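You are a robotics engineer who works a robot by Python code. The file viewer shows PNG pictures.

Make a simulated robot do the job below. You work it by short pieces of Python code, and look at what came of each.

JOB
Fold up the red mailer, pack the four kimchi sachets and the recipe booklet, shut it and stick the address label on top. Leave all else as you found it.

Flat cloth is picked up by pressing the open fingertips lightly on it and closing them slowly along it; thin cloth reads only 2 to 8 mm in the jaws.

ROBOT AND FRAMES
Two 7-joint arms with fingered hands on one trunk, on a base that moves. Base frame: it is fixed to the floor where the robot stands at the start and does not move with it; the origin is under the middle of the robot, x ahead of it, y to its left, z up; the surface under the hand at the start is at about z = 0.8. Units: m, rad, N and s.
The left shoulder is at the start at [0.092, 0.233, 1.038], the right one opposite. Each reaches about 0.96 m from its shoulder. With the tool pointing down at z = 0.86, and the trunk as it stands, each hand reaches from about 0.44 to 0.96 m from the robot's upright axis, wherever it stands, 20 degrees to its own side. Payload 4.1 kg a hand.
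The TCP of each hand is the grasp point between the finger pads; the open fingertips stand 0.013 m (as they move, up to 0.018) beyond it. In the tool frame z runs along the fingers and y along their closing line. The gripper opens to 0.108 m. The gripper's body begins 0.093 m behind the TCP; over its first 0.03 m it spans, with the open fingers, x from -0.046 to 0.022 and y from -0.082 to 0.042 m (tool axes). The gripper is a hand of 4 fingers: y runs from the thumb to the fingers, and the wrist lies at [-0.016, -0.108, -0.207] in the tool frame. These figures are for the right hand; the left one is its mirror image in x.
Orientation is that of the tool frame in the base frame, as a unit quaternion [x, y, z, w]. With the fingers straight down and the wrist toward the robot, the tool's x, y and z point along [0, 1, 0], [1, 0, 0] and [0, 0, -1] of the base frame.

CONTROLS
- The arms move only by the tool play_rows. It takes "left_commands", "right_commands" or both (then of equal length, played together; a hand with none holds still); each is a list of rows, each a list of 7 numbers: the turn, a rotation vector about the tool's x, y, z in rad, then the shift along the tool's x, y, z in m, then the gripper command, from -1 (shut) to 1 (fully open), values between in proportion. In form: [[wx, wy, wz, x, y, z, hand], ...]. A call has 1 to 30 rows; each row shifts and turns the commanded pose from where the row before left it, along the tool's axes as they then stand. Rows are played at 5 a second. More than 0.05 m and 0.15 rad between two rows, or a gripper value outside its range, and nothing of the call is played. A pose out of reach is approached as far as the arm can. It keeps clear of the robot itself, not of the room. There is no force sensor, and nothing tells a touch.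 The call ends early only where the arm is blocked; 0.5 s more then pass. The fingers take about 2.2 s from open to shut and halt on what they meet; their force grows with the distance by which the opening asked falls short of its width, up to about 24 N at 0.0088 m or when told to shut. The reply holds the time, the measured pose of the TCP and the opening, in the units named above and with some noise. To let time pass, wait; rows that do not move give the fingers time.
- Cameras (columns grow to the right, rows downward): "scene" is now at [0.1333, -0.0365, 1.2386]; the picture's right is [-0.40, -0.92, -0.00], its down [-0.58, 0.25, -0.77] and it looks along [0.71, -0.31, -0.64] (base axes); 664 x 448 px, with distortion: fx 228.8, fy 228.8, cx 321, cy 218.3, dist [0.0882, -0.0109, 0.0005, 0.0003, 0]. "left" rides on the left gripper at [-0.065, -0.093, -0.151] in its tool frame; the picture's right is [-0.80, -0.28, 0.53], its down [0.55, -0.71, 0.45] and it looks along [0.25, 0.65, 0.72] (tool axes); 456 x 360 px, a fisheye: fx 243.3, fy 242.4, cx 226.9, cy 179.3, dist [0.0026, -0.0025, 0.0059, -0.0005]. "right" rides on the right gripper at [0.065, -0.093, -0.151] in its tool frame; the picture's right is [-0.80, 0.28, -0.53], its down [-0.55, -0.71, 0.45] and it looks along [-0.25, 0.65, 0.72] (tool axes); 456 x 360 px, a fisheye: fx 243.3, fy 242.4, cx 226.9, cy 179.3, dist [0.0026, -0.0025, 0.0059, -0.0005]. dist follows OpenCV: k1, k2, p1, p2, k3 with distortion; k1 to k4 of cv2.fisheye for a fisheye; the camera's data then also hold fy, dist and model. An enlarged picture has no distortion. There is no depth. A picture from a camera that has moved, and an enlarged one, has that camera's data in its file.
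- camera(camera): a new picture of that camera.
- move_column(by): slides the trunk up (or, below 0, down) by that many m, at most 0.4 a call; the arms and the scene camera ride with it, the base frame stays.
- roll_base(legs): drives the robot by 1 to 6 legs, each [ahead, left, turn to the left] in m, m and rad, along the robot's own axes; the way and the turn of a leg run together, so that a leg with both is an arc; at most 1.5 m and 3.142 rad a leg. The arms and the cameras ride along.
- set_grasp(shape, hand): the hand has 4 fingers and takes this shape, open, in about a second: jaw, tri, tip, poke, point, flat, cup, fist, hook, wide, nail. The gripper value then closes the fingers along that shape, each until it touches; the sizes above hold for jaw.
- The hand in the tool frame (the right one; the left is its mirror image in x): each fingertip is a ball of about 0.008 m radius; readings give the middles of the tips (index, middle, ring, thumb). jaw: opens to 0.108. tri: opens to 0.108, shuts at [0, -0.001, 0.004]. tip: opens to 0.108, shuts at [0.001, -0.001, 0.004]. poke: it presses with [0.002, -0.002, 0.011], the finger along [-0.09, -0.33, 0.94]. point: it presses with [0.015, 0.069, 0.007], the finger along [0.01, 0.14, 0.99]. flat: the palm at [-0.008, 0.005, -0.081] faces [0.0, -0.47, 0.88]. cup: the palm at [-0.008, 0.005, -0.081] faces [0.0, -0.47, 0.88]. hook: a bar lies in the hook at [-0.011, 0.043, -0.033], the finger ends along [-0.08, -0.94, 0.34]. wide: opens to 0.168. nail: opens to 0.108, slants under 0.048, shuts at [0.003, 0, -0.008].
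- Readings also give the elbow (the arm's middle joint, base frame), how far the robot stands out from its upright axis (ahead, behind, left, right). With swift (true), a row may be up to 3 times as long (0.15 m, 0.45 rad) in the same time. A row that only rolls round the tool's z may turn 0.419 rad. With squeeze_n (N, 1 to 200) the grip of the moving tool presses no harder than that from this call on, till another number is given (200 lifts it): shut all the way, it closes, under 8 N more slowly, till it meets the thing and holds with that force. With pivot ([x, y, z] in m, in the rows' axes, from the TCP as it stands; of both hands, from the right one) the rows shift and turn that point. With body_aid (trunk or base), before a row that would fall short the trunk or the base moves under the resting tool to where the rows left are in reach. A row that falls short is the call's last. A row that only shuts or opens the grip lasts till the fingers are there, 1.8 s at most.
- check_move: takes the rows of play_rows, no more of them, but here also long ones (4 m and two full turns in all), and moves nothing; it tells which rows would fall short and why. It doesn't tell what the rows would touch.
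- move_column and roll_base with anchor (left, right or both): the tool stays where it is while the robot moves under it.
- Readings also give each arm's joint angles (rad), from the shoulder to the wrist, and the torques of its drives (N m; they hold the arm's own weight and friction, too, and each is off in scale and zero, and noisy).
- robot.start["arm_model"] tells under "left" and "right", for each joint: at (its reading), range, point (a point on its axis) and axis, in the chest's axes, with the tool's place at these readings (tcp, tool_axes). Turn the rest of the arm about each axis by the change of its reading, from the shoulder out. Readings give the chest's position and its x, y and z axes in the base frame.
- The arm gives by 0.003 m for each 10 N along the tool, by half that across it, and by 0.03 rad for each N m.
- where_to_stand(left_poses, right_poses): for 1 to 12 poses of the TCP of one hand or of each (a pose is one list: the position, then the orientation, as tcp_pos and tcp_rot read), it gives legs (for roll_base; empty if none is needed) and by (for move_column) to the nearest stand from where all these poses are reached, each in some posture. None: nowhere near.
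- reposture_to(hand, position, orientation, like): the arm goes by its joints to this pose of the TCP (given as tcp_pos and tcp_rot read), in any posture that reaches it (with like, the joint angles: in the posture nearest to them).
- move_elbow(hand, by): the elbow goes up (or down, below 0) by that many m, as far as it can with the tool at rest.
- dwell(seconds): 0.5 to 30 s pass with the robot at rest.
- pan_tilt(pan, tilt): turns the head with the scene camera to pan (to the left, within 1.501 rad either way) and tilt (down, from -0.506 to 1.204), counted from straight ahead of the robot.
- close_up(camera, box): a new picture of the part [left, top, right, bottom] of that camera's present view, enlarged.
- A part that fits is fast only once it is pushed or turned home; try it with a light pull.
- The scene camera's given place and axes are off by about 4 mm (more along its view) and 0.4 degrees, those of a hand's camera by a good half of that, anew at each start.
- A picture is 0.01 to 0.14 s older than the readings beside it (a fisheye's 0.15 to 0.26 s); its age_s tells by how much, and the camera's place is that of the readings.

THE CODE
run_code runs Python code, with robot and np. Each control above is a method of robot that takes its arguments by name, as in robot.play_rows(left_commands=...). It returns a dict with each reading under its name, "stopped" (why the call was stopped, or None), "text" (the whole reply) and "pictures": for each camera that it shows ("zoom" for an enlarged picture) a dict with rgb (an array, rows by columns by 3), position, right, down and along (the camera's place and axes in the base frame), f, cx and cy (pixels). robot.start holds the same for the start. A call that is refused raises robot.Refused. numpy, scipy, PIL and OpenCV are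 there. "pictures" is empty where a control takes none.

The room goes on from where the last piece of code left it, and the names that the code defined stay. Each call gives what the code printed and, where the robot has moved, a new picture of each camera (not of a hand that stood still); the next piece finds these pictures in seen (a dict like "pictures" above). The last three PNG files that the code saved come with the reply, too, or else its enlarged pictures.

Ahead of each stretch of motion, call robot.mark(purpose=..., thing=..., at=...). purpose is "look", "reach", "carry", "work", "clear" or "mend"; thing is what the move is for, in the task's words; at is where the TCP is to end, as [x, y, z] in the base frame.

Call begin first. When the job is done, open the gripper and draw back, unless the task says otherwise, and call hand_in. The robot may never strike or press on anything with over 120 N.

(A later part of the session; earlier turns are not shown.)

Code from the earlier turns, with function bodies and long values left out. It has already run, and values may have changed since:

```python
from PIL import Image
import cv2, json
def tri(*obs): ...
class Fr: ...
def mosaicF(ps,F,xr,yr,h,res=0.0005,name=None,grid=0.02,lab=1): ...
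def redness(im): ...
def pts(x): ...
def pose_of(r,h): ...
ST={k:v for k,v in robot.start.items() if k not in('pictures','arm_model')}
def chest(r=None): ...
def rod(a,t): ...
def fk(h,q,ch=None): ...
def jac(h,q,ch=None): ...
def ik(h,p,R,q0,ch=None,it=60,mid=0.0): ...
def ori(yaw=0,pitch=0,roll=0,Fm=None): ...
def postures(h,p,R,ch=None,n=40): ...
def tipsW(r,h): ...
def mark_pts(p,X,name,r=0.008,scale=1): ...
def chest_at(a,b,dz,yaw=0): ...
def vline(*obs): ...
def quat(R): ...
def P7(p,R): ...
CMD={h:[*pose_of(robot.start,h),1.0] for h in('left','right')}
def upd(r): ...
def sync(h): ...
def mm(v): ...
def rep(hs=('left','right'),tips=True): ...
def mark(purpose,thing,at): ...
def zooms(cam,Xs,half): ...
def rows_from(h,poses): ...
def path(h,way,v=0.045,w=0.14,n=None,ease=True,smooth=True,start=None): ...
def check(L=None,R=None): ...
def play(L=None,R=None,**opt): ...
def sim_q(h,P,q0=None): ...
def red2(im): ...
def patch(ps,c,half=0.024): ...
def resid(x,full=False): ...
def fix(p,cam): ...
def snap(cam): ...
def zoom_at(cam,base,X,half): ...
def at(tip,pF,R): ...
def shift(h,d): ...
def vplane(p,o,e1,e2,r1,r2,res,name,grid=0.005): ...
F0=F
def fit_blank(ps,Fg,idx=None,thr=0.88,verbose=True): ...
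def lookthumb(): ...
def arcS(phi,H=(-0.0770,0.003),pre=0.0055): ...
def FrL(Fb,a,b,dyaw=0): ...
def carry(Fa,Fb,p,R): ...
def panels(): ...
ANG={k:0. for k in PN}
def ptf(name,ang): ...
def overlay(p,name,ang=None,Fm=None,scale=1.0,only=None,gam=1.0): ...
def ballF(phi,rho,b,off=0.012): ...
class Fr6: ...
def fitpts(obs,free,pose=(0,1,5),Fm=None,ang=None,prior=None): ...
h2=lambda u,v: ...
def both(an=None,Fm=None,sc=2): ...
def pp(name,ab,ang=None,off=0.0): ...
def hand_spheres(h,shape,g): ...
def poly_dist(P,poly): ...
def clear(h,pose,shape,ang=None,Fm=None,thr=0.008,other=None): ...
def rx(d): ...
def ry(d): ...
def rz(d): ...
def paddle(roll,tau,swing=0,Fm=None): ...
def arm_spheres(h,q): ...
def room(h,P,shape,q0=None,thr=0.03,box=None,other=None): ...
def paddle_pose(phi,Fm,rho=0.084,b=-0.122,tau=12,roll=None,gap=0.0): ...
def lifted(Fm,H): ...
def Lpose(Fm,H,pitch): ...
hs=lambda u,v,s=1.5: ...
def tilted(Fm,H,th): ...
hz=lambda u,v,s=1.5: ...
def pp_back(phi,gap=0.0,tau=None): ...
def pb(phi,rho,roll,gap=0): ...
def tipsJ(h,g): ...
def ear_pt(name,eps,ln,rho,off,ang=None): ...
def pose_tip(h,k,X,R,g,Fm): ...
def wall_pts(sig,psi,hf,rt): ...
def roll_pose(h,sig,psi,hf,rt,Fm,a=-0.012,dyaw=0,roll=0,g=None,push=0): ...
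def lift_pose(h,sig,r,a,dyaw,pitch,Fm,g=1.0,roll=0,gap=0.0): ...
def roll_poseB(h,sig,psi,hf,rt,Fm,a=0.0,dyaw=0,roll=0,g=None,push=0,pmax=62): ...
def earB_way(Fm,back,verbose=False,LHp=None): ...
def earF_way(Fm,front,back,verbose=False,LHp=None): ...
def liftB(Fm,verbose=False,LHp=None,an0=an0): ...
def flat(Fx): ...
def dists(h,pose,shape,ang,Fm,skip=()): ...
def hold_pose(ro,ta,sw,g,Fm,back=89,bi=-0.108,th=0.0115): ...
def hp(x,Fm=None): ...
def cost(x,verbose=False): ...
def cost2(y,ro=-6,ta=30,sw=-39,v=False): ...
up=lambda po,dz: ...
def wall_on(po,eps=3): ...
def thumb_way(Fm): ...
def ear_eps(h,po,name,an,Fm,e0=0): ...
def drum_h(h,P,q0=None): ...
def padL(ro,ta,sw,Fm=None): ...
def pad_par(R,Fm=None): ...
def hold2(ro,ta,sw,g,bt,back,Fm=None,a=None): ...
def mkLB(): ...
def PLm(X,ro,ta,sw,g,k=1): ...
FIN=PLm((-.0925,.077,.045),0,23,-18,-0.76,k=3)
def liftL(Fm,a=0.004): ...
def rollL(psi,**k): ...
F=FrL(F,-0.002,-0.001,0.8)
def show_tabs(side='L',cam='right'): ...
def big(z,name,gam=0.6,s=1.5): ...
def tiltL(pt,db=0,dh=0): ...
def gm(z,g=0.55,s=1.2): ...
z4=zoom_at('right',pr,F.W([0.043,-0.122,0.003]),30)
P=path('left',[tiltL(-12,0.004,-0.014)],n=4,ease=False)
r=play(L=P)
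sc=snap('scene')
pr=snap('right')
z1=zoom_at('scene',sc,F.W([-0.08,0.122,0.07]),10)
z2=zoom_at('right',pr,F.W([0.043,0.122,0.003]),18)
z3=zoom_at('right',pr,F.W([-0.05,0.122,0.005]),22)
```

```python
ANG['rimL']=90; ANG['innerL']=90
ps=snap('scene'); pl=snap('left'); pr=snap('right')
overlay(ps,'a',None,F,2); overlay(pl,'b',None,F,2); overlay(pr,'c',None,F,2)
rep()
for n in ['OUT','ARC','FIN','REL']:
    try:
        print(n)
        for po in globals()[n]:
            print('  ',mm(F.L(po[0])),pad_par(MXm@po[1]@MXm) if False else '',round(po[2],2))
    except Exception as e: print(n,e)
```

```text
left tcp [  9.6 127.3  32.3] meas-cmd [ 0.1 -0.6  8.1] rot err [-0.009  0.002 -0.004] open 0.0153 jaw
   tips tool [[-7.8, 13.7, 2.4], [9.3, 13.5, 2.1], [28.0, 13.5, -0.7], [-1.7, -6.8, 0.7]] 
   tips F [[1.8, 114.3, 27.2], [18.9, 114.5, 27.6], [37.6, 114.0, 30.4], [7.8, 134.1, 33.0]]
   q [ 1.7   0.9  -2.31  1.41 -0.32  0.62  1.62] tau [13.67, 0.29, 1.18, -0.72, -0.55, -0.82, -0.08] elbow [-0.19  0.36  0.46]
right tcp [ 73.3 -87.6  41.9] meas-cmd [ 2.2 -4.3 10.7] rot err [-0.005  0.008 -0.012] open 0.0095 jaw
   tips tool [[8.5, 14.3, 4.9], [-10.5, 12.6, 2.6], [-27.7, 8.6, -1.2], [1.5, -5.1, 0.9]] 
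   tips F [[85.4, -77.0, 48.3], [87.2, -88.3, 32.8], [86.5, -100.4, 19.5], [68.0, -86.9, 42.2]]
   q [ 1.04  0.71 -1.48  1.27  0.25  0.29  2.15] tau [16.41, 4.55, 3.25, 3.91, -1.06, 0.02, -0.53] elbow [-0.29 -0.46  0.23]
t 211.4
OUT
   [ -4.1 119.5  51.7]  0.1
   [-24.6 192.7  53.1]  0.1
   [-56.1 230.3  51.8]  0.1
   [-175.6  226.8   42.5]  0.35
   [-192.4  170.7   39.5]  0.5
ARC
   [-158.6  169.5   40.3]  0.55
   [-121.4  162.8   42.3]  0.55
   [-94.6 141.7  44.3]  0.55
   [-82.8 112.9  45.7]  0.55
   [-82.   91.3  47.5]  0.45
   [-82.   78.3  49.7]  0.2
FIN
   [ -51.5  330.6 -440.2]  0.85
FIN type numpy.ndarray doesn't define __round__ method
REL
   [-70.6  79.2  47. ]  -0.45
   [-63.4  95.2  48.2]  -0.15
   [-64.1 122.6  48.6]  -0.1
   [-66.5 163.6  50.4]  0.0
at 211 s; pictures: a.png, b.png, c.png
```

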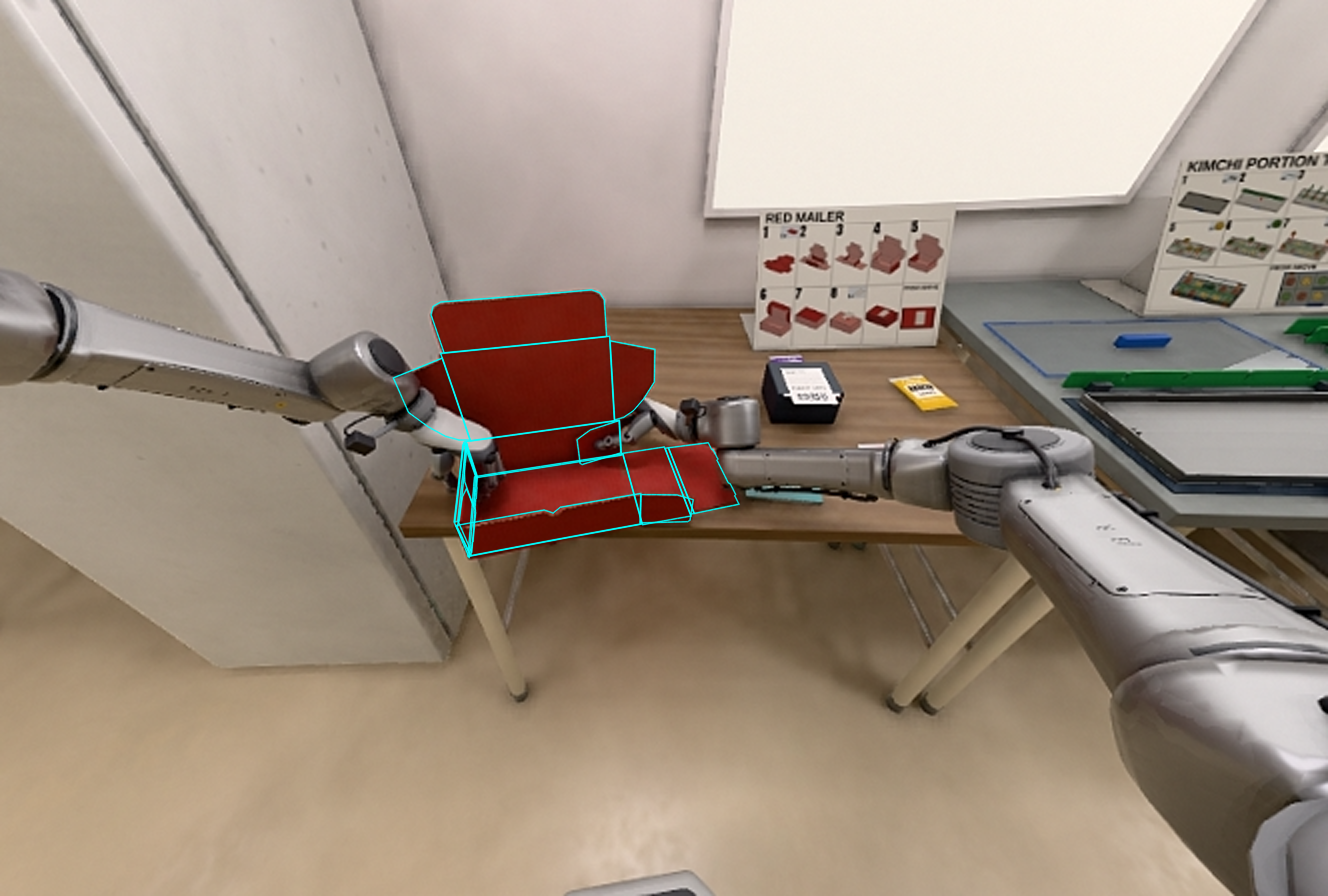

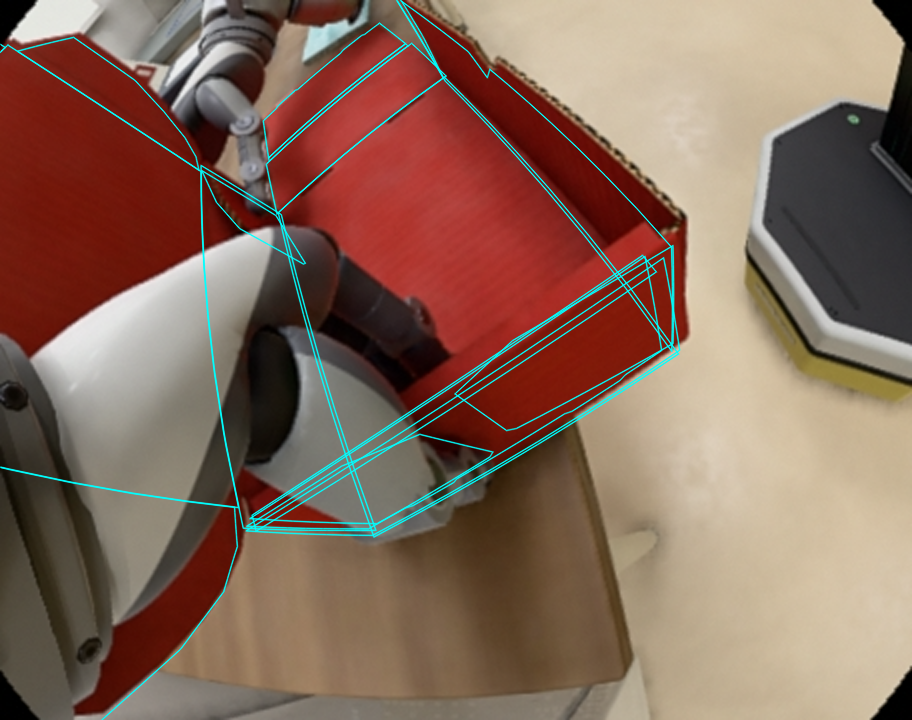

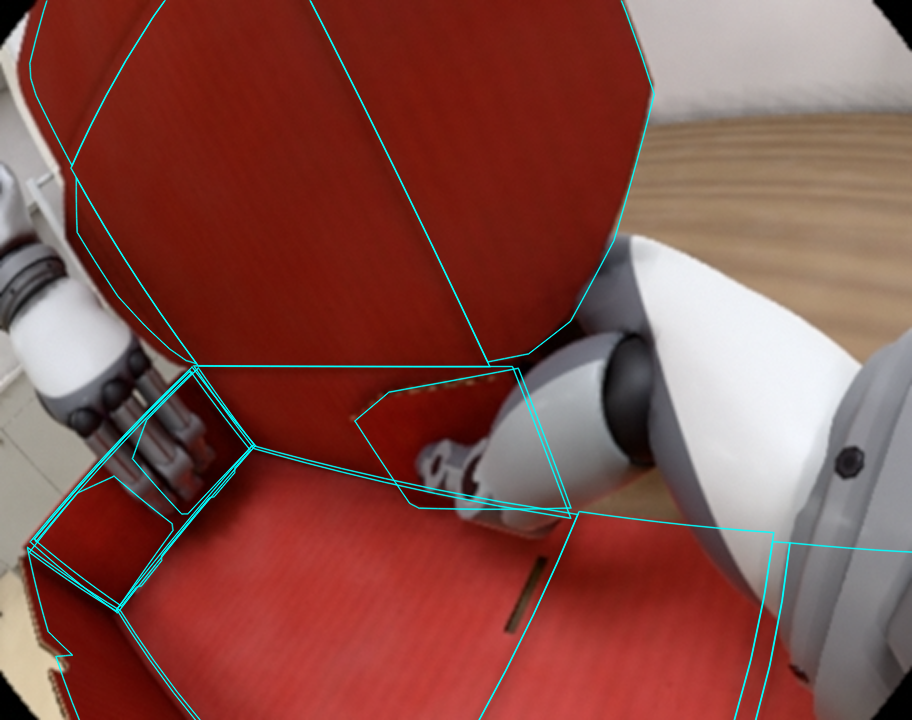

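```python
MB=lambda Fm:Fm.R@np.diag([1,-1,1.])@Fm.R.T
def mirr(po,Fa,Fb):
    "mirror a pose of one hand (given near frame Fa) to the other hand near frame Fb"
    X=Fa.L(po[0])*[1,-1,1]; Rl=Fa.R.T@po[1]
    return (Fb.W(X),Fb.R@np.diag([1,-1,1.])@Rl@np.diag([-1,1,1.]),po[2])
for n in ['OUT','ARC','REL']:
    print(n)
    for po in globals()[n]:
        m=mirr(po,F,F); print('  ',mm(F.L(m[0])),pad_par(m[1]),round(m[2],2),'mid tip',mm(F.L(m[0]+m[1]@tipsJ('right',m[2])[1])),'thumb',mm(F.L(m[0]+m[1]@tipsJ('right',m[2])[3])))
print(type(FIN),len(FIN)); 
try:
    m=mirr(FIN,F,F); print('FIN',mm(F.L(m[0])),pad_par(m[1]),m[2])
except Exception as e: print(e)
print('F in F0',mm(F0.L(F.o)),np.degrees(F.yaw-F0.yaw))
Fh=FrL(F0,-0.232,0.090,-7)
def carry2(Fa,Fb,hs,n,loc=None,lift=0.0):
    a0,a1=F0.L(Fa.o),F0.L(Fb.o); y0,y1=np.degrees(Fa.yaw-F0.yaw),np.degrees(Fb.yaw-F0.yaw); out={}
    for h in hs:
        p,R=pose_of(ST,h) if loc is None else loc[h]; X=Fa.L(p); Rl=Fa.R.T@R; way=[]
        for s in np.linspace(0,1,n+1)[1:]:
            e=s*s*(3-2*s); a=a0+(a1-a0)*e; Fs=FrL(F0,a[0],a[1],y0+(y1-y0)*e); way.append((Fs.W(X+[0,0,lift]),Fs.R@Rl,CMD[h][2]))
        out[h]=way
    return out
W=carry2(F,Fh,('left','right'),8,lift=0.0005)
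qL=room('left',W['left'],'jaw',thr=0.08); qR=room('right',W['right'],'jaw',thr=0.08); print(drum_h('right',W['right']))
check(L=W['left'],R=W['right'])
print('corner',mm(F0.L(Fh.W([[-0.0762,-0.2895,0],[0.0762,-0.2895,0],[-0.0813,-0.1285,0],[-0.0813,0.1285,0],[-0.064,-0.2735,0]]))))
```

```text
OUT
   [  -4.1 -119.5   51.7] [  3.8  24.9 -24.8] 0.1 mid tip [  33.1 -124.    40. ] thumb [ -41.5 -114.9   48.5]
   [ -24.6 -192.7   53.1] [  3.8  24.9 -26.8] 0.1 mid tip [  12.5 -198.4   42. ] thumb [ -61.8 -186.9   49.4]
   [ -56.1 -230.3   51.8] [  2.8  23.9 -29.8] 0.1 mid tip [ -18.8 -237.3   42. ] thumb [ -92.9 -222.9   46.8]
   [-175.6 -226.8   42.5] [  0.8  23.  -35.8] 0.35 mid tip [-131.9 -238.5   36. ] thumb [-217.5 -215.2   33.4]
   [-192.4 -170.7   39.5] [  0.8  23.  -37.8] 0.5 mid tip [-145.1 -185.    34. ] thumb [-237.4 -157.    28.9]
ARC
   [-158.6 -169.5   40.3] [  0.8  23.  -37.8] 0.55 mid tip [-110.1 -184.2   35. ] thumb [-204.9 -155.5   29.4]
   [-121.4 -162.8   42.3] [  0.8  23.  -37.8] 0.55 mid tip [ -72.8 -177.5   37. ] thumb [-167.7 -148.8   31.4]
   [ -94.6 -141.7   44.3] [  0.8  23.  -37.8] 0.55 mid tip [ -46.1 -156.4   39. ] thumb [-141.  -127.7   33.4]
   [ -82.8 -112.9   45.7] [  0.8  23.  -36.8] 0.55 mid tip [ -34.1 -126.8   40. ] thumb [-129.4  -99.6   35.1]
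   [-82.  -91.3  47.5] [  0.8  23.  -31.8] 0.45 mid tip [ -35.2 -100.7   40. ] thumb [-127.3  -82.1   39.1]
   [-82.  -78.3  49.7] [  0.8  23.  -25.8] 0.2 mid tip [-41.6 -82.5  40. ] thumb [-121.8  -73.6   44.1]
REL
   [-70.6 -79.2  47. ] [  0.8  23.  -20.8] -0.45 mid tip [-47.9 -79.8  36.1] thumb [-93.9 -76.7  45. ]
   [-63.4 -95.2  48.2] [  0.8  23.  -21.8] -0.15 mid tip [-32.5 -96.4  37.4] thumb [-94.4 -92.7  45. ]
   [ -64.1 -122.6   48.6] [  0.8  23.  -22.8] -0.1 mid tip [ -31.8 -124.4   38.1] thumb [ -96.4 -119.6   45. ]
   [ -66.5 -163.6   50.4] [  0.7  22.  -24.8] 0.0 mid tip [ -31.4 -166.5   40.3] thumb [-101.2 -159.5   46. ]
<class 'tuple'> 3
FIN [-78.5 -74.4  45.9] [  0.8  23.  -19.8] -0.76
F in F0 [-250.4   69.5    0. ] 14.268850498334588
left rows 8 ik err 0.0002 q [ 1.57  0.71 -2.24  0.9  -0.26  1.07  1.23] {'table': (0.029, 'mid', 0), 'fridge': (0.079, 'drum', 7)}
right rows 8 ik err 0.0002 q [ 0.73  0.67 -1.08  1.58  0.06 -0.3   2.13] {'table': (0.016, 'drum', 0)}
[16, 17, 17, 18, 18, 17, 17, 17]
check: every row is in reach
left fingertips at the last pose, as now bent (base frame): [[0.499, 0.165, 0.829], [0.517, 0.16, 0.829], [0.534, 0.155, 0.832], [0.51, 0.183, 0.834]]
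right fingertips at the last pose, as now bent (base frame): [[0.529, -0.046, 0.85], [0.527, -0.055, 0.835], [0.524, -0.066, 0.821], [0.51, -0.05, 0.844]]
corner [[-342.9 -188.1    0. ]
 [-191.6 -206.6    0. ]
 [-328.4  -27.6    0. ]
 [-297.   227.5    0. ]
 [-328.9 -173.7    0. ]]
at 211 s; pictures: scene
```

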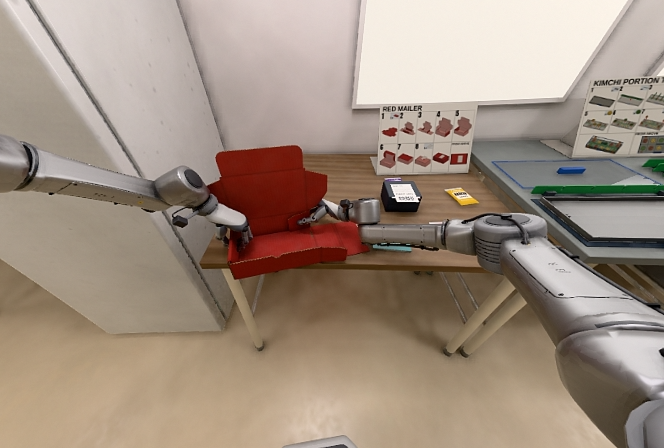

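```python
Fh=FrL(F0,-0.240,0.090,-7)
W=carry2(F,Fh,('left','right'),8,lift=0.0005)
for h in W: W[h]=[(*pose_of(ST,h),-1.0)]+W[h]
# right hand settles with a light press at the end
W['right']=W['right']+[up(W['right'][-1],-0.006)]; W['left']=W['left']+[up(W['left'][-1],-0.002)]
mark('carry','red mailer',W['left'][-1][0])
r=play(L=W['left'],R=W['right'])
Fprev=F; F=Fh
rep()
ps=snap('scene'); pl=snap('left'); pr=snap('right')
overlay(ps,'a',None,F,2); overlay(pl,'b',None,F,2); overlay(pr,'c',None,F,2)
```

```text
left tcp [ 10.6 126.4  32.9] meas-cmd [ 1.  -0.8  2.1] rot err [-0.006 -0.002 -0.001] open 0.0130 jaw
   tips tool [[-9.0, 15.0, 2.9], [9.9, 14.6, 2.6], [28.7, 13.9, -0.2], [-2.2, -5.3, 0.5]] 
   tips F [[1.7, 112.2, 27.2], [20.6, 112.7, 27.5], [39.4, 112.9, 30.4], [8.4, 131.7, 33.4]]
   q [ 1.56  0.75 -2.18  0.96 -0.34  1.05  1.26] tau [21.98, 7.31, 1.88, -4.0, -0.28, -0.65, -0.17] elbow [-0.28  0.21  0.4 ]
right tcp [ 73.9 -90.5  42.4] meas-cmd [ 0.6 -2.9  6. ] rot err [-0.002  0.002  0.003] open 0.0084 jaw
   tips tool [[8.7, 14.8, 4.9], [-10.3, 11.8, 3.5], [-27.7, 8.6, -1.2], [2.1, -6.2, 1.2]] 
   tips F [[86.5, -79.7, 49.0], [86.9, -90.4, 33.0], [87.1, -103.2, 19.9], [67.3, -89.4, 43.0]]
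   q [ 0.69  0.67 -1.06  1.62  0.04 -0.32  2.12] tau [15.67, 8.27, 7.52, 4.52, -0.42, -0.47, -0.44] elbow [-0.18 -0.59  0.14]
t 213.9
at 214 s; pictures: scene, right, left, a.png, b.png, c.png
```

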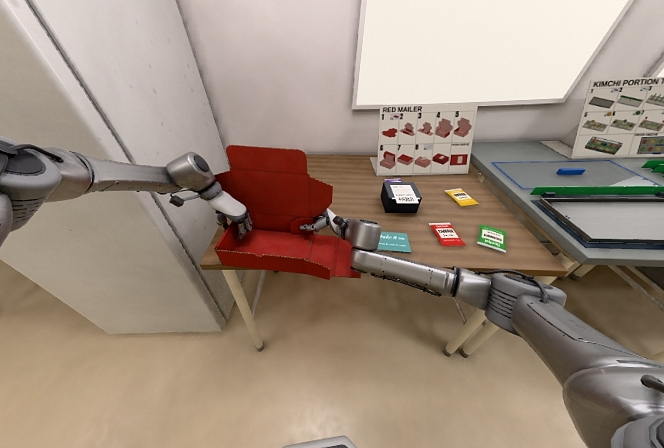

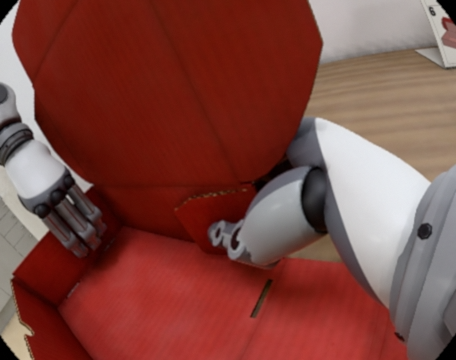

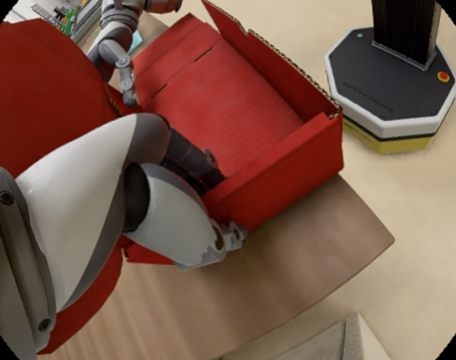

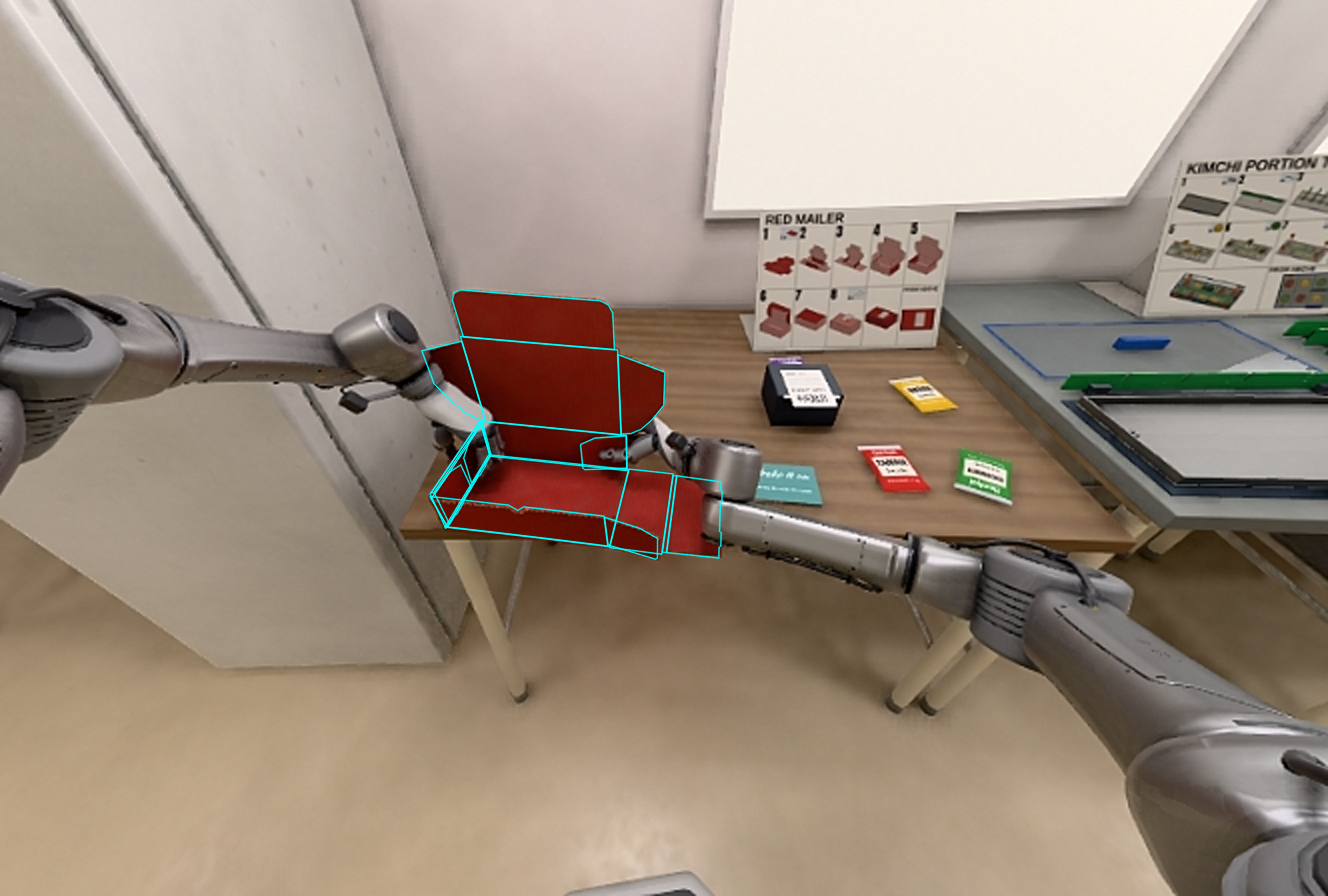

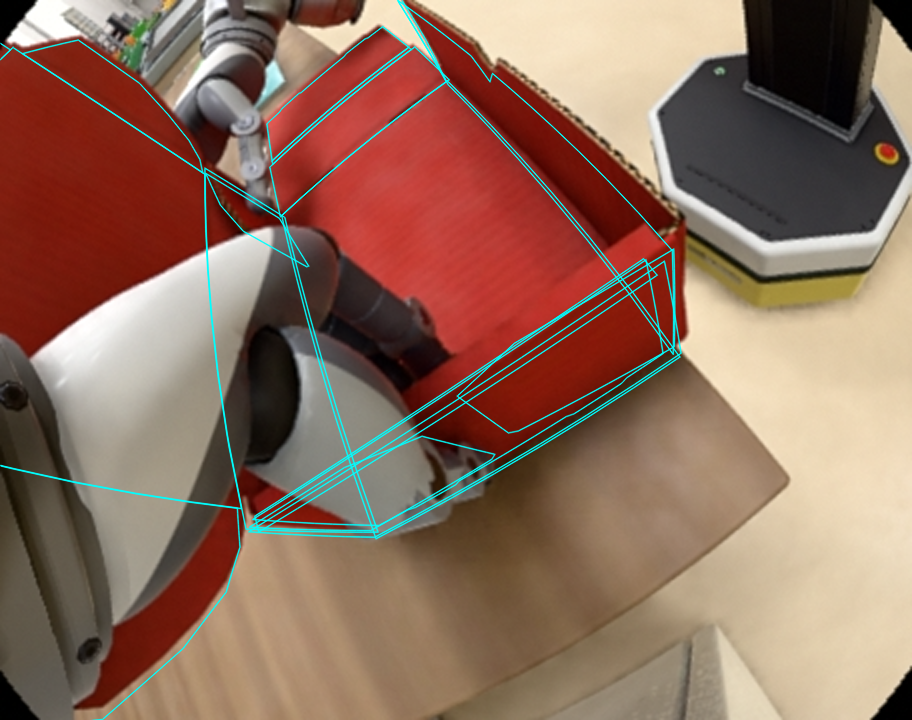

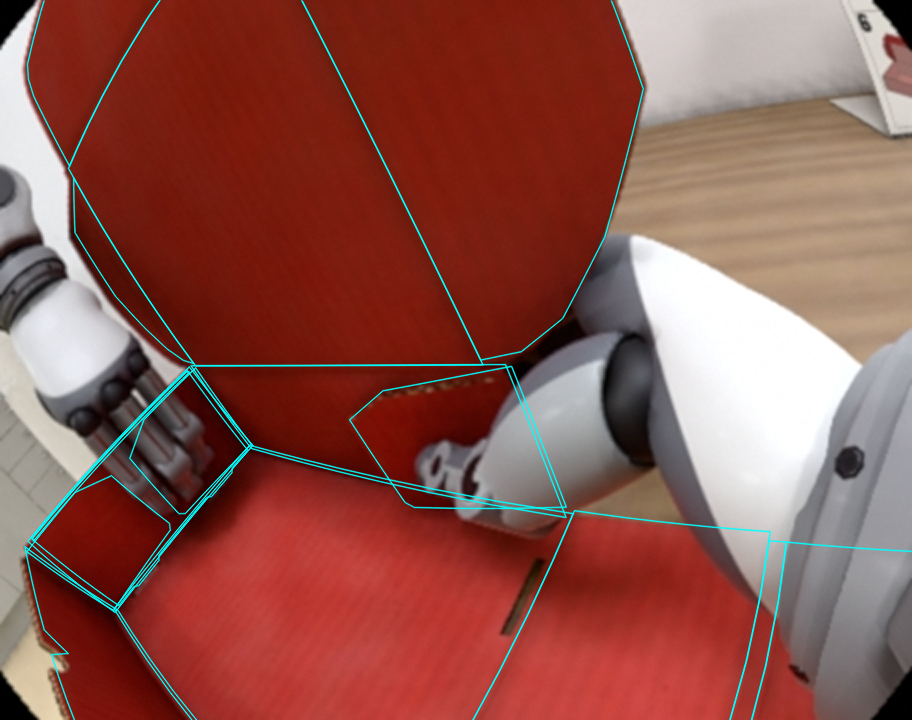

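```python
M2=zooms('scene',[F0.W([-0.20,-0.31,0]),F0.W([-0.16,-0.5,0]),F0.W([-0.172,-0.64,0]),F0.W([0.056,-0.638,0]),F0.W([0.0,-0.38,0.05]),F0.W([0.143,-0.40,0])],38)
im=mosaicF(M2,F0,(-0.32,0.22),(-0.76,-0.20),0.004,res=0.0005,name='c')
zr0=show_tabs('L','right')
big(snap('left'),'b',0.7,2.4)
```

```text
at 214 s; pictures: c.png, a.png, b.png
```

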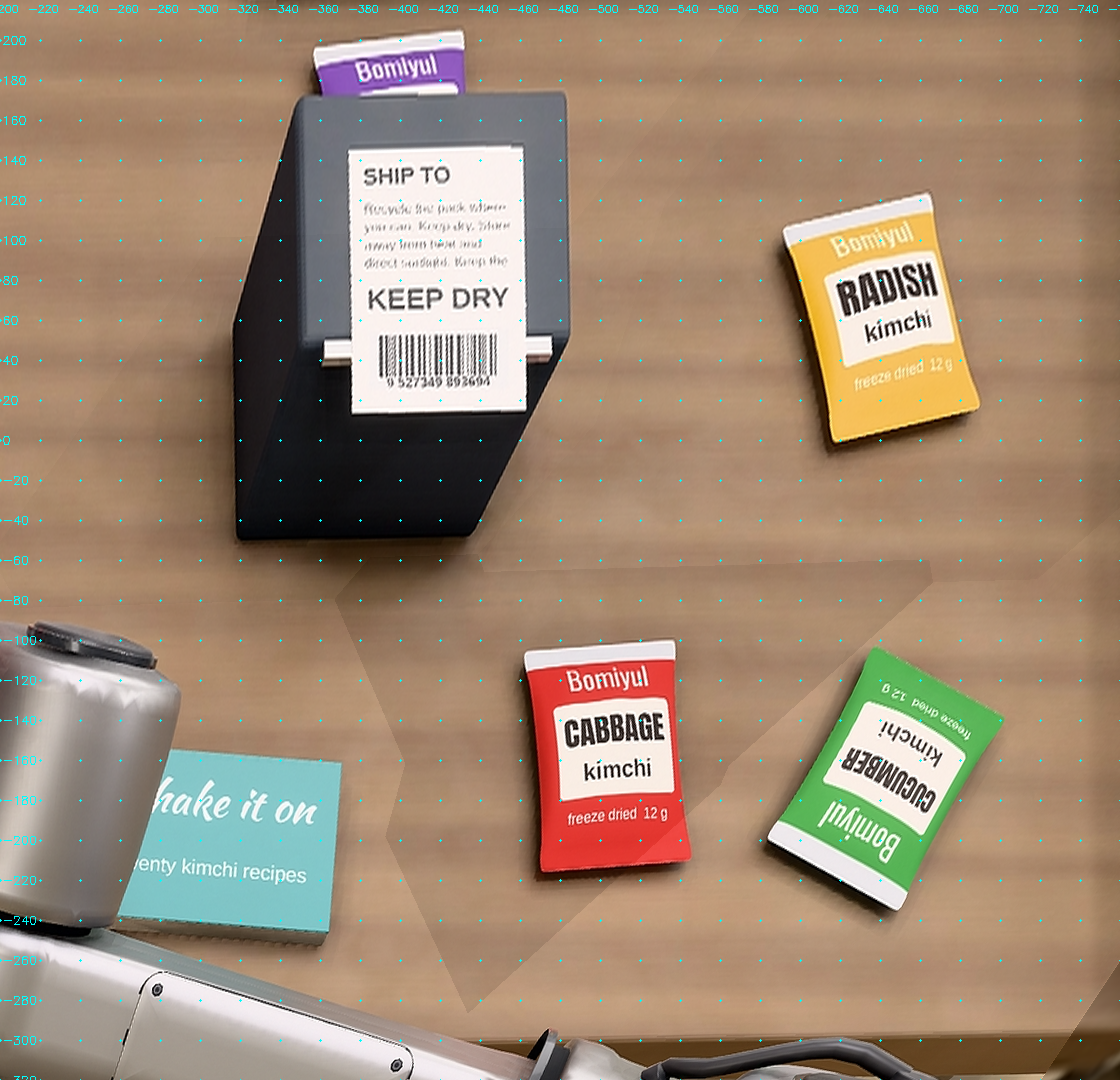

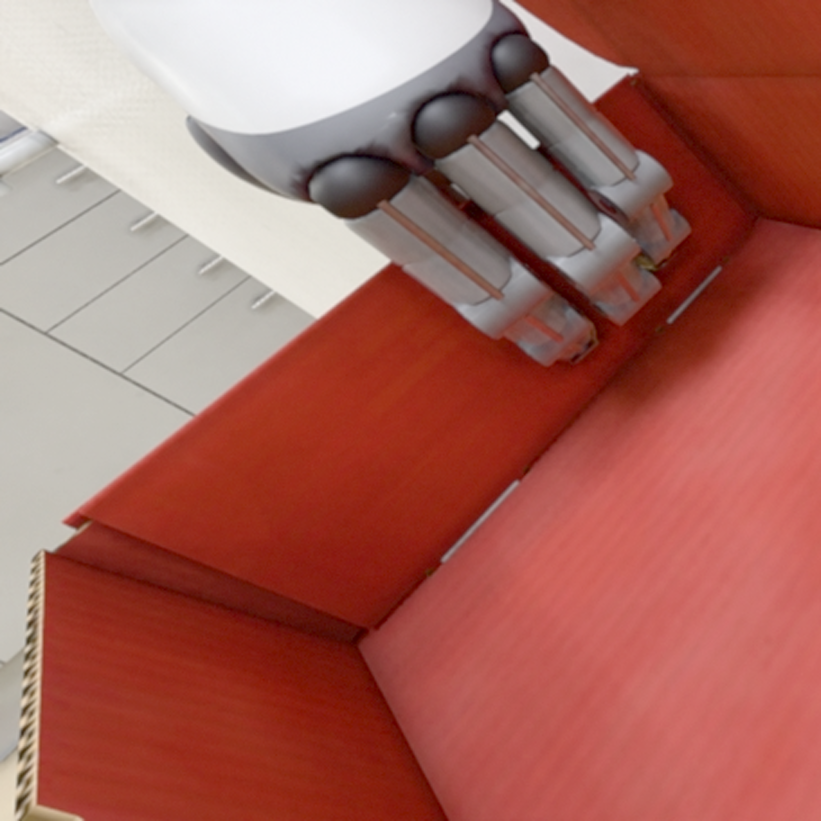

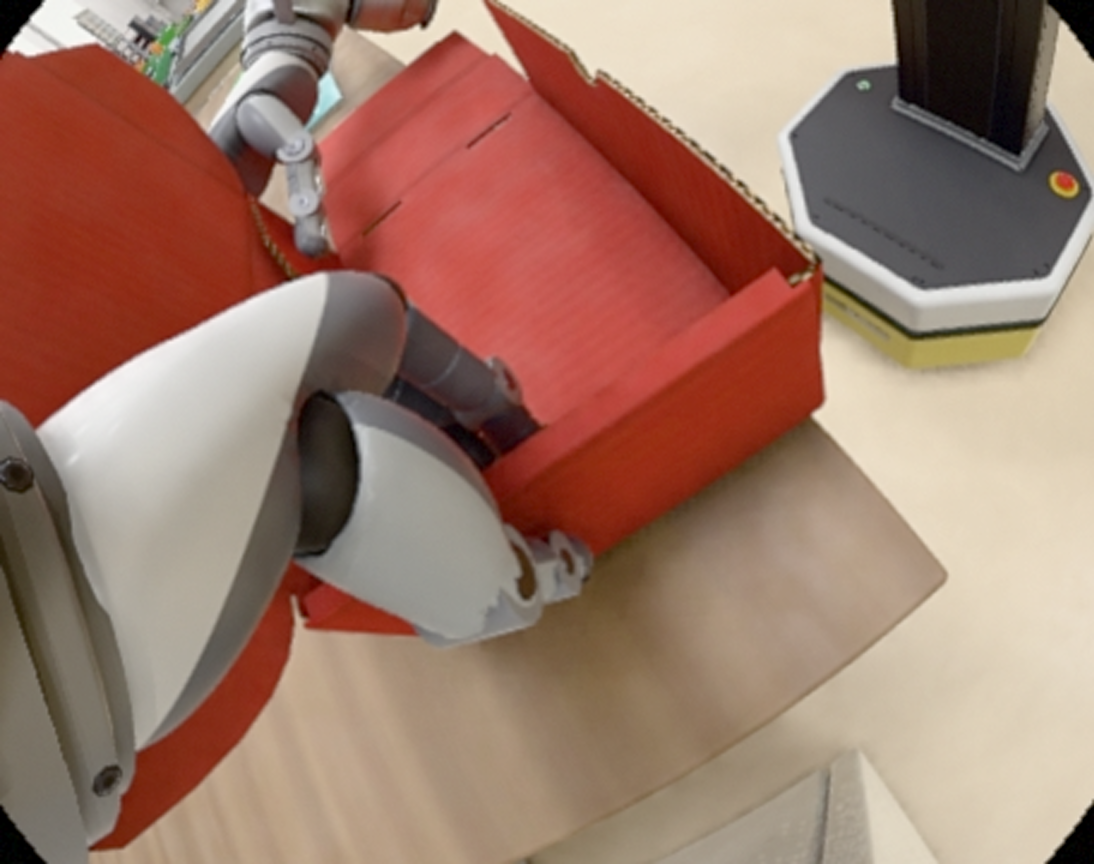

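```python
p,R=pose_of(ST,'left')
mark('clear','red mailer',p)
r=play(L=[(CMD['left'][0],CMD['left'][1],-0.45)])
rep(('left',))
zr1=show_tabs('L','right')
big(snap('left'),'b',0.7,2.4)
```

```text
left tcp [ 10.7 128.7  31.8] meas-cmd [1.1 1.5 1. ] rot err [-0.    -0.003 -0.004] open 0.0309 jaw
   tips tool [[-9.4, 22.7, 5.2], [9.5, 22.8, 4.2], [27.5, 24.3, -0.4], [0.8, -22.9, 3.6]] 
   tips F [[1.5, 107.5, 22.2], [20.4, 107.3, 23.2], [38.4, 105.1, 27.4], [11.3, 151.9, 32.8]]
   q [ 1.56  0.75 -2.18  0.97 -0.34  1.04  1.27] tau [24.86, 5.3, 5.02, -1.96, 1.17, 0.26, 0.11] elbow [-0.28  0.21  0.4 ]
t 216.2
at 216 s; pictures: scene, left, a.png, b.png
```

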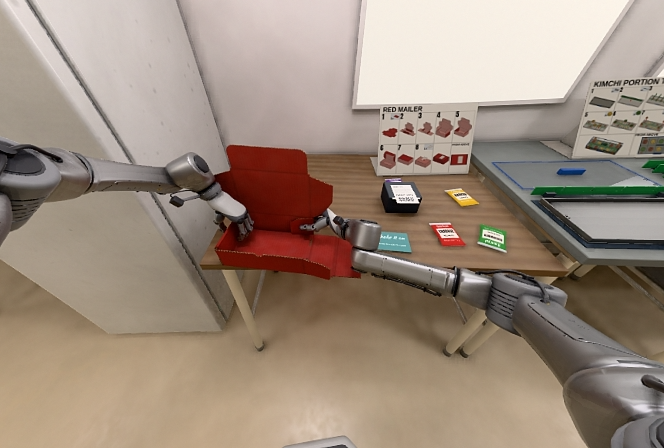

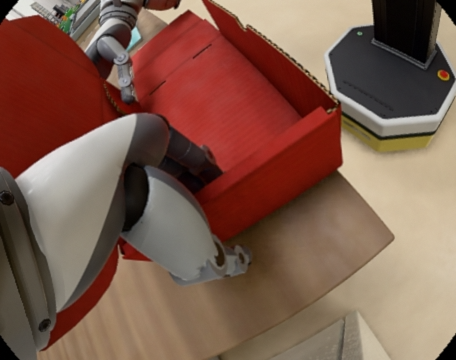

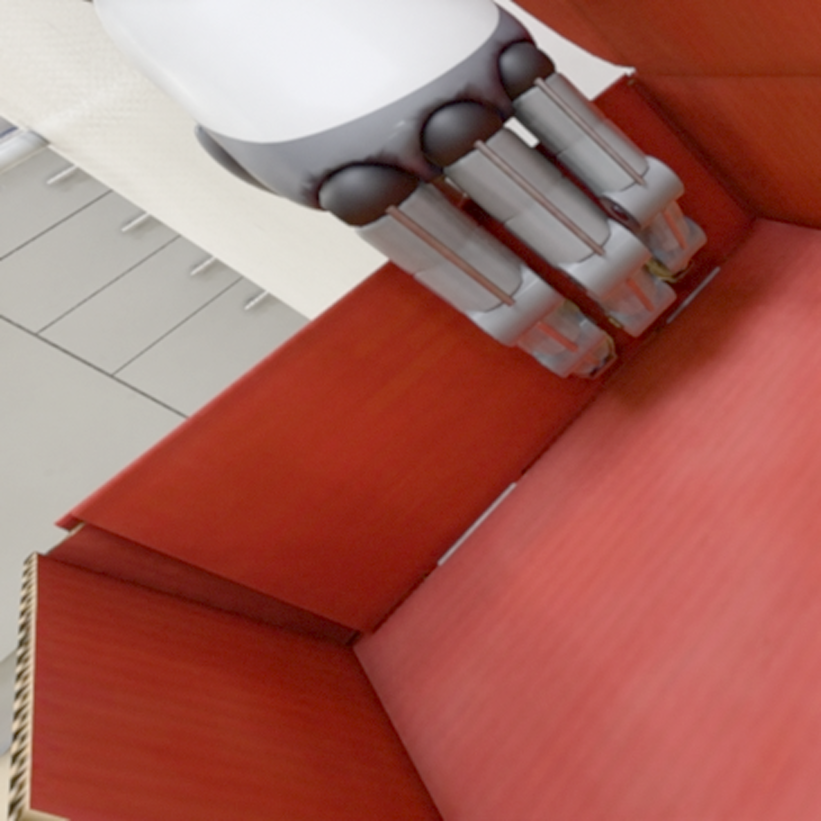

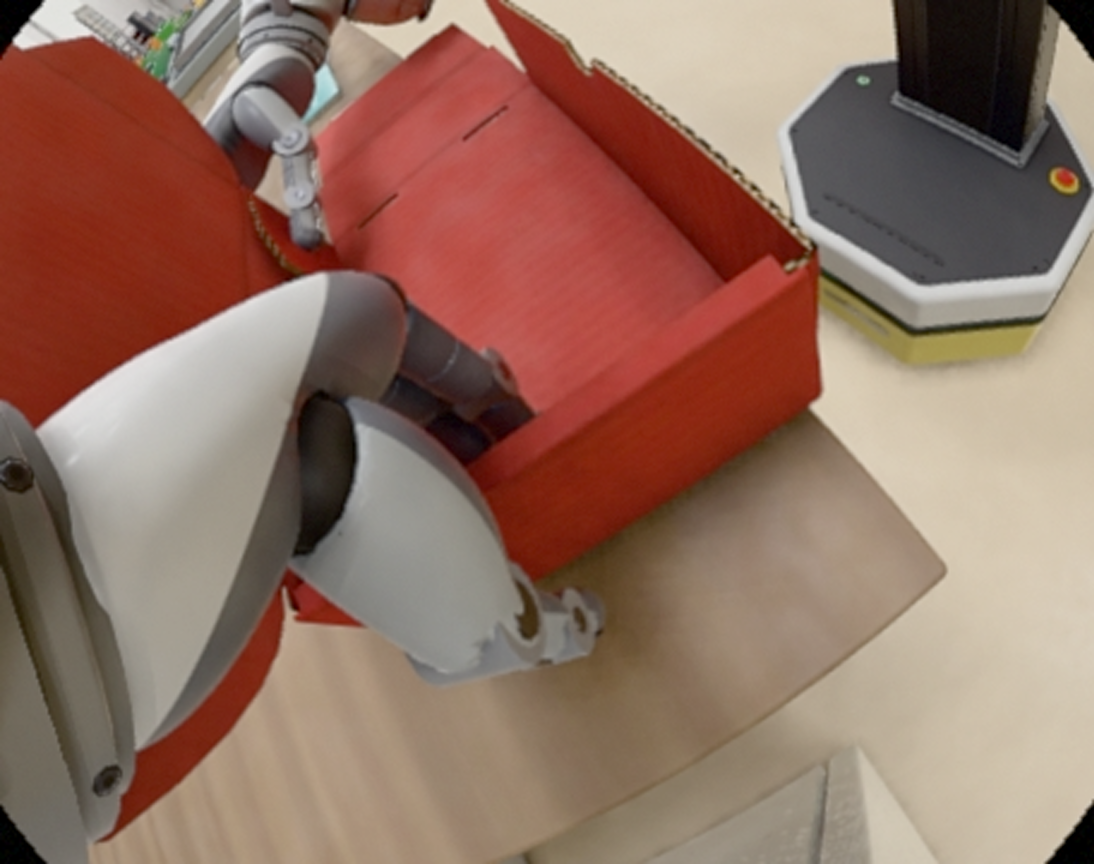

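```python
ANG['front']=80
RLp=ori(-85,-3,0,F)
LP=(F.W([-0.005,0.042,0.004]),RLp,-1.0)
p,R=pose_of(ST,'left'); X=F.L(p)
wayL=[(F.W([X[0],X[1]-0.006,0.062]),R,-0.45),(F.W([X[0]-0.003,X[1]-0.014,0.098]),ori(-89,-10,0,F),-0.45),(F.W([0.0,0.085,0.104]),ori(-87,-7,0,F),-0.7),(F.W([-0.005,0.050,0.075]),ori(-85,-4,0,F),-1),(F.W([-0.005,0.042,0.028]),RLp,-1)]
PL=path('left',wayL,v=0.035)
for po in PL: print(mm(F.L(po[0])),round(po[2],2),clear('left',po,'jaw',None,F,0.008))
room('left',PL+[LP],'jaw',thr=0.08,box={})
LHp=((F.W([-0.005,0.042,0.015]),RLp,-1.0),'jaw')
print('roll'); 
for psi in (0,30,60,90,120,150,165):
    po=roll_poseB('right',90,psi,np.interp(psi,[30,120],[.04,.035]),np.interp(psi,[30,90,150],[.052,.047,.044]),F,a=0.0)
    print(psi,mm(F.L(po[0])),round(po[2],2),clear('right',po,'jaw',{'sideR':90,'rimR':psi/2,'innerR':psi/2,'earFR':90,'earBR':90},F,0.004,other=LHp))
```

```text
[ 10.6 125.   48.4] -0.45 ['thumb-sideL 5', 'thumb-rimL 5']
[  9.8 119.6  82.9] -0.45 ['thumbtip-sideL 5', 'thumbtip-rimL 5']
[  4.6 104.1 101.8] -0.56 []
[-2.2 71.8 99.5] -0.8 []
[-5.  49.7 74.2] -1.0 []
[-5.  42.9 44.2] -1.0 []
[-5. 42. 28.] -1.0 []
left rows 8 ik err 0.0000 q [ 1.5   0.74 -2.1   1.13 -0.28  0.86  1.35] {'table': (0.004, 'mid', 7)}
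roll
0 [  -0.5 -164.9   97.3] 0.52 ['indextip-innerR 1']
30 [  -0.5 -136.4   94.2] 0.56 ['indextip-innerR 0']
60 [  -0.5 -116.2   81.4] 0.47 ['thumbtip-earBR 4', 'thumbtip-sideR 1', 'indextip-innerR 0']
90 [  -0.5 -110.3   69.2] 0.26 ['thumbtip-earBR 4', 'thumbtip-sideR 0', 'indextip-innerR 0']
120 [  -0.5 -110.1   56.3] -0.03 ['thumbtip-earBR 3', 'thumbtip-sideR -0', 'indextip-innerR 0']
150 [  -0.5 -115.6   46.5] -0.41 ['thumbtip-earBR 3', 'thumbtip-sideR -1', 'indextip-innerR 0']
165 [  -0.5 -119.7   42.7] -0.61 ['thumbtip-earBR 4', 'thumbtip-sideR -1', 'indextip-innerR 0']
at 216 s; pictures: none, as the robot has not moved
```

```python
mark('reach','red mailer',F.W([-0.005,0.042,0.015]))
r=play(L=PL+[(F.W([-0.005,0.042,0.014]),RLp,-1.0),LP])
rep()
ps=snap('scene'); pl=snap('left'); pr=snap('right')
overlay(pl,'b',None,F,2); overlay(pr,'c',None,F,2); zr1=show_tabs('L','right')
```

```text
left tcp [-5.5 39.5 14.4] meas-cmd [-0.5 -2.5 10.4] rot err [-0.004  0.002  0.003] open 0.0000 jaw
   tips tool [[-8.6, 2.2, 3.5], [10.5, 3.6, 4.1], [27.2, 3.7, -0.7], [-1.0, -8.9, 4.7]] 
   tips F [[-13.9, 36.8, 10.8], [5.3, 37.0, 10.1], [21.9, 38.1, 15.0], [-7.2, 48.5, 10.1]]
   q [ 1.51  0.76 -2.07  1.15 -0.31  0.87  1.37] tau [13.39, 3.35, -2.39, -1.58, -1.74, -1.6, -0.34] elbow [-0.28  0.22  0.39]
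right tcp [ 73.6 -90.4  42.3] meas-cmd [ 0.3 -2.9  5.9] rot err [-0.001  0.005 -0.002] open 0.0090 jaw
   tips tool [[7.4, 14.9, 4.4], [-9.7, 10.9, 3.1], [-27.7, 8.6, -1.2], [2.1, -5.0, 0.9]] 
   tips F [[86.5, -80.7, 48.1], [85.6, -90.5, 33.5], [86.9, -103.1, 19.8], [68.2, -89.5, 43.2]]
   q [ 0.69  0.67 -1.06  1.61  0.04 -0.31  2.12] tau [16.88, 8.85, 6.89, 5.08, -0.32, -0.12, -0.35] elbow [-0.18 -0.59  0.14]
t 218.5
at 218 s; pictures: scene, left, b.png, c.png, a.png
```

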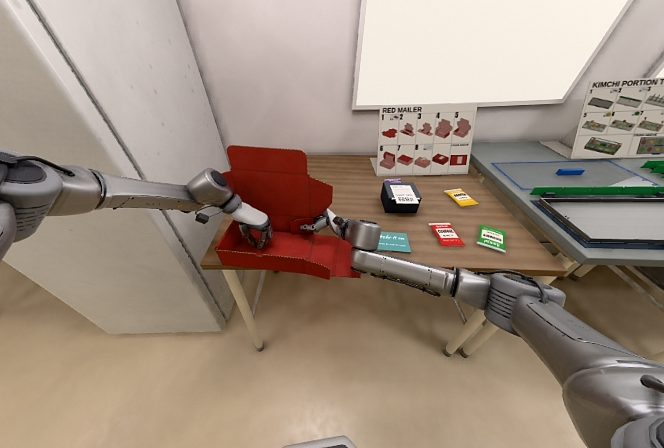

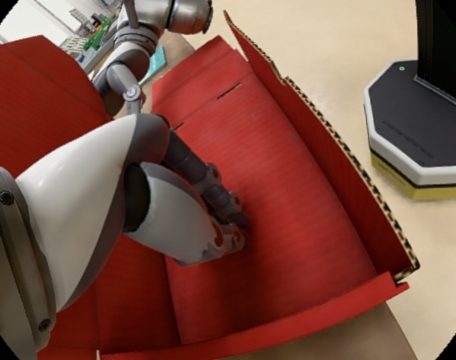

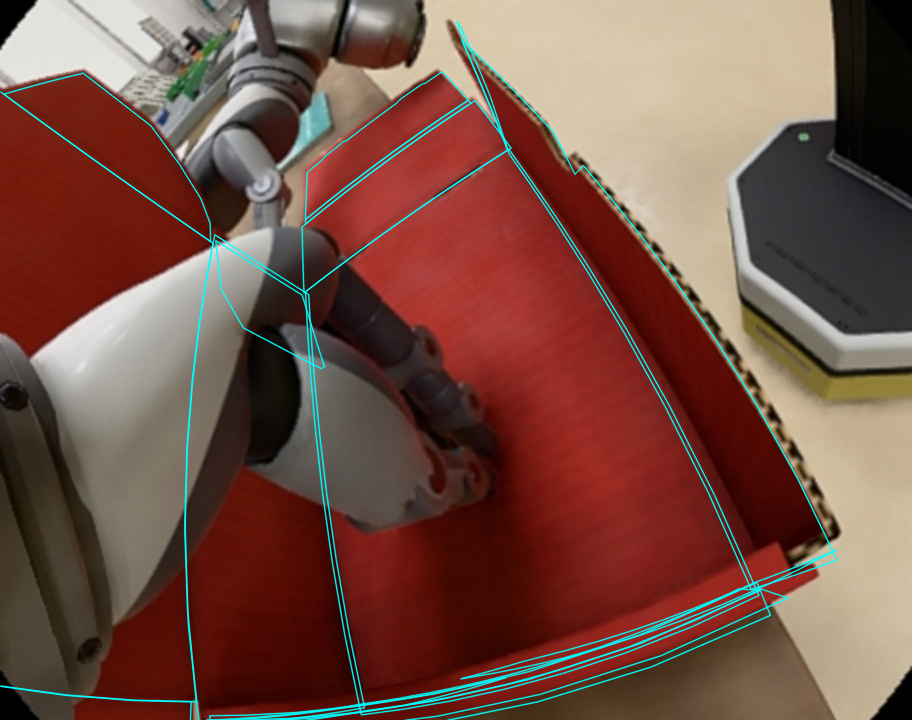

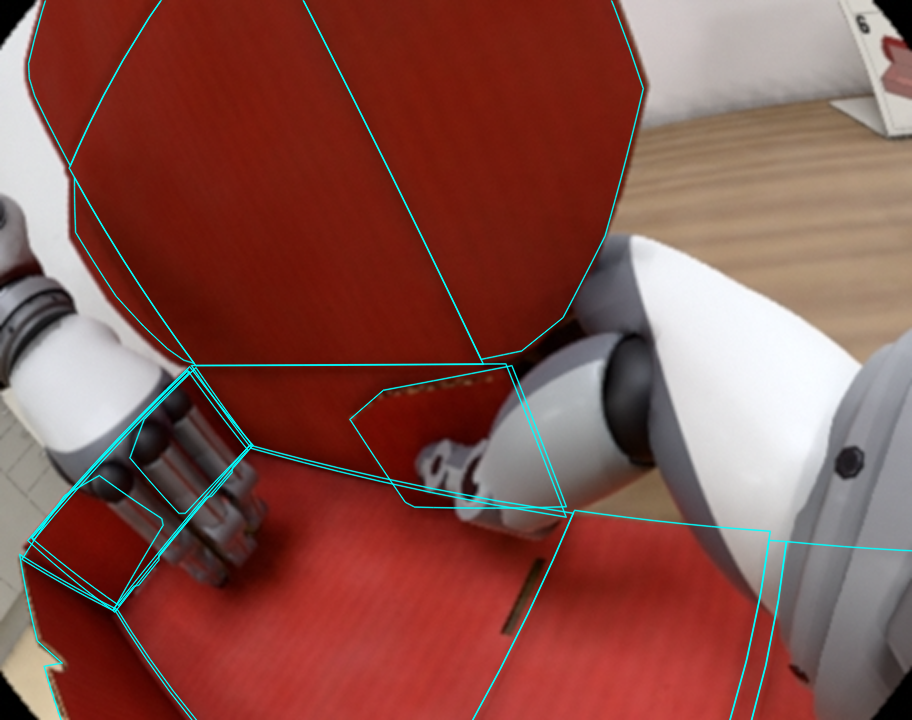

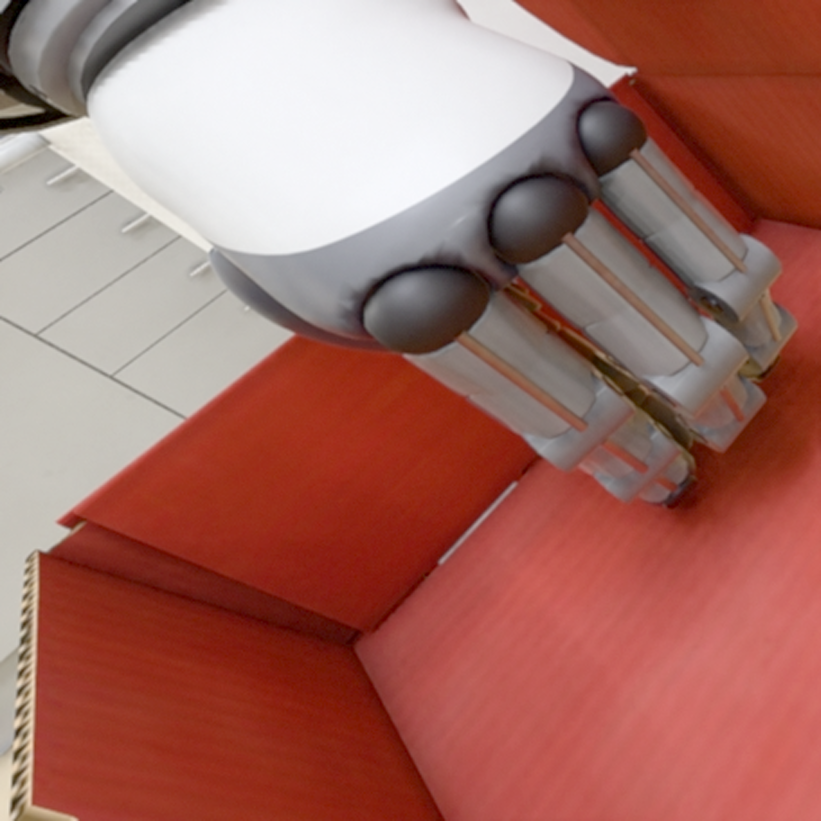

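```python
z=zr1; s18=lambda u,v:((u+.5)/1.8-.5,(v+.5)/1.8-.5)
obs=[(pl,h2(440,72),'innerR',(-0.0762,-0.2895)),(pl,h2(482,167),'base',(-0.058,-0.122)),(pl,h2(435,195),'base',(-0.028,-0.122)),
(pr,h2(540,559),'base',(0.058,-0.122)),(pr,h2(507,633),'base',(0.028,-0.122)),
(pl,h2(838,538),'front',(-0.1595,0.1255),-0.0015),(pl,h2(575,156),'front',(-0.1595,0.011),-0.0015),(z,s18(38,553),'front',(-0.1595,0.1255)),
(pl,h2(818,575),'sideL',(-0.0828,0.207),-0.003),(z,s18(57,522),'sideL',(-0.0828,0.207),-0.003),(z,s18(630,72),'sideL',(0.0828,0.207),-0.003),
(z,s18(356,642),'base',(-0.080,0.1245)),(z,s18(440,564),'base',(-0.055,0.1205)),(z,s18(516,483),'base',(-0.031,0.1205))]
Fx,an=fitpts(obs,['front','sideL'])
```

```text
shift [-3.6 -3.4  0. ] rot [0.  0.  0.9] {'front': np.float64(83.9), 'sideL': np.float64(89.9)} res [1.6 2.4 2.6 1.7 0.9 1.6 0.1 1.6 1.  0.6 1.4 0.9 1.3 0.8]
at 218 s; pictures: none, as the robot has not moved
```

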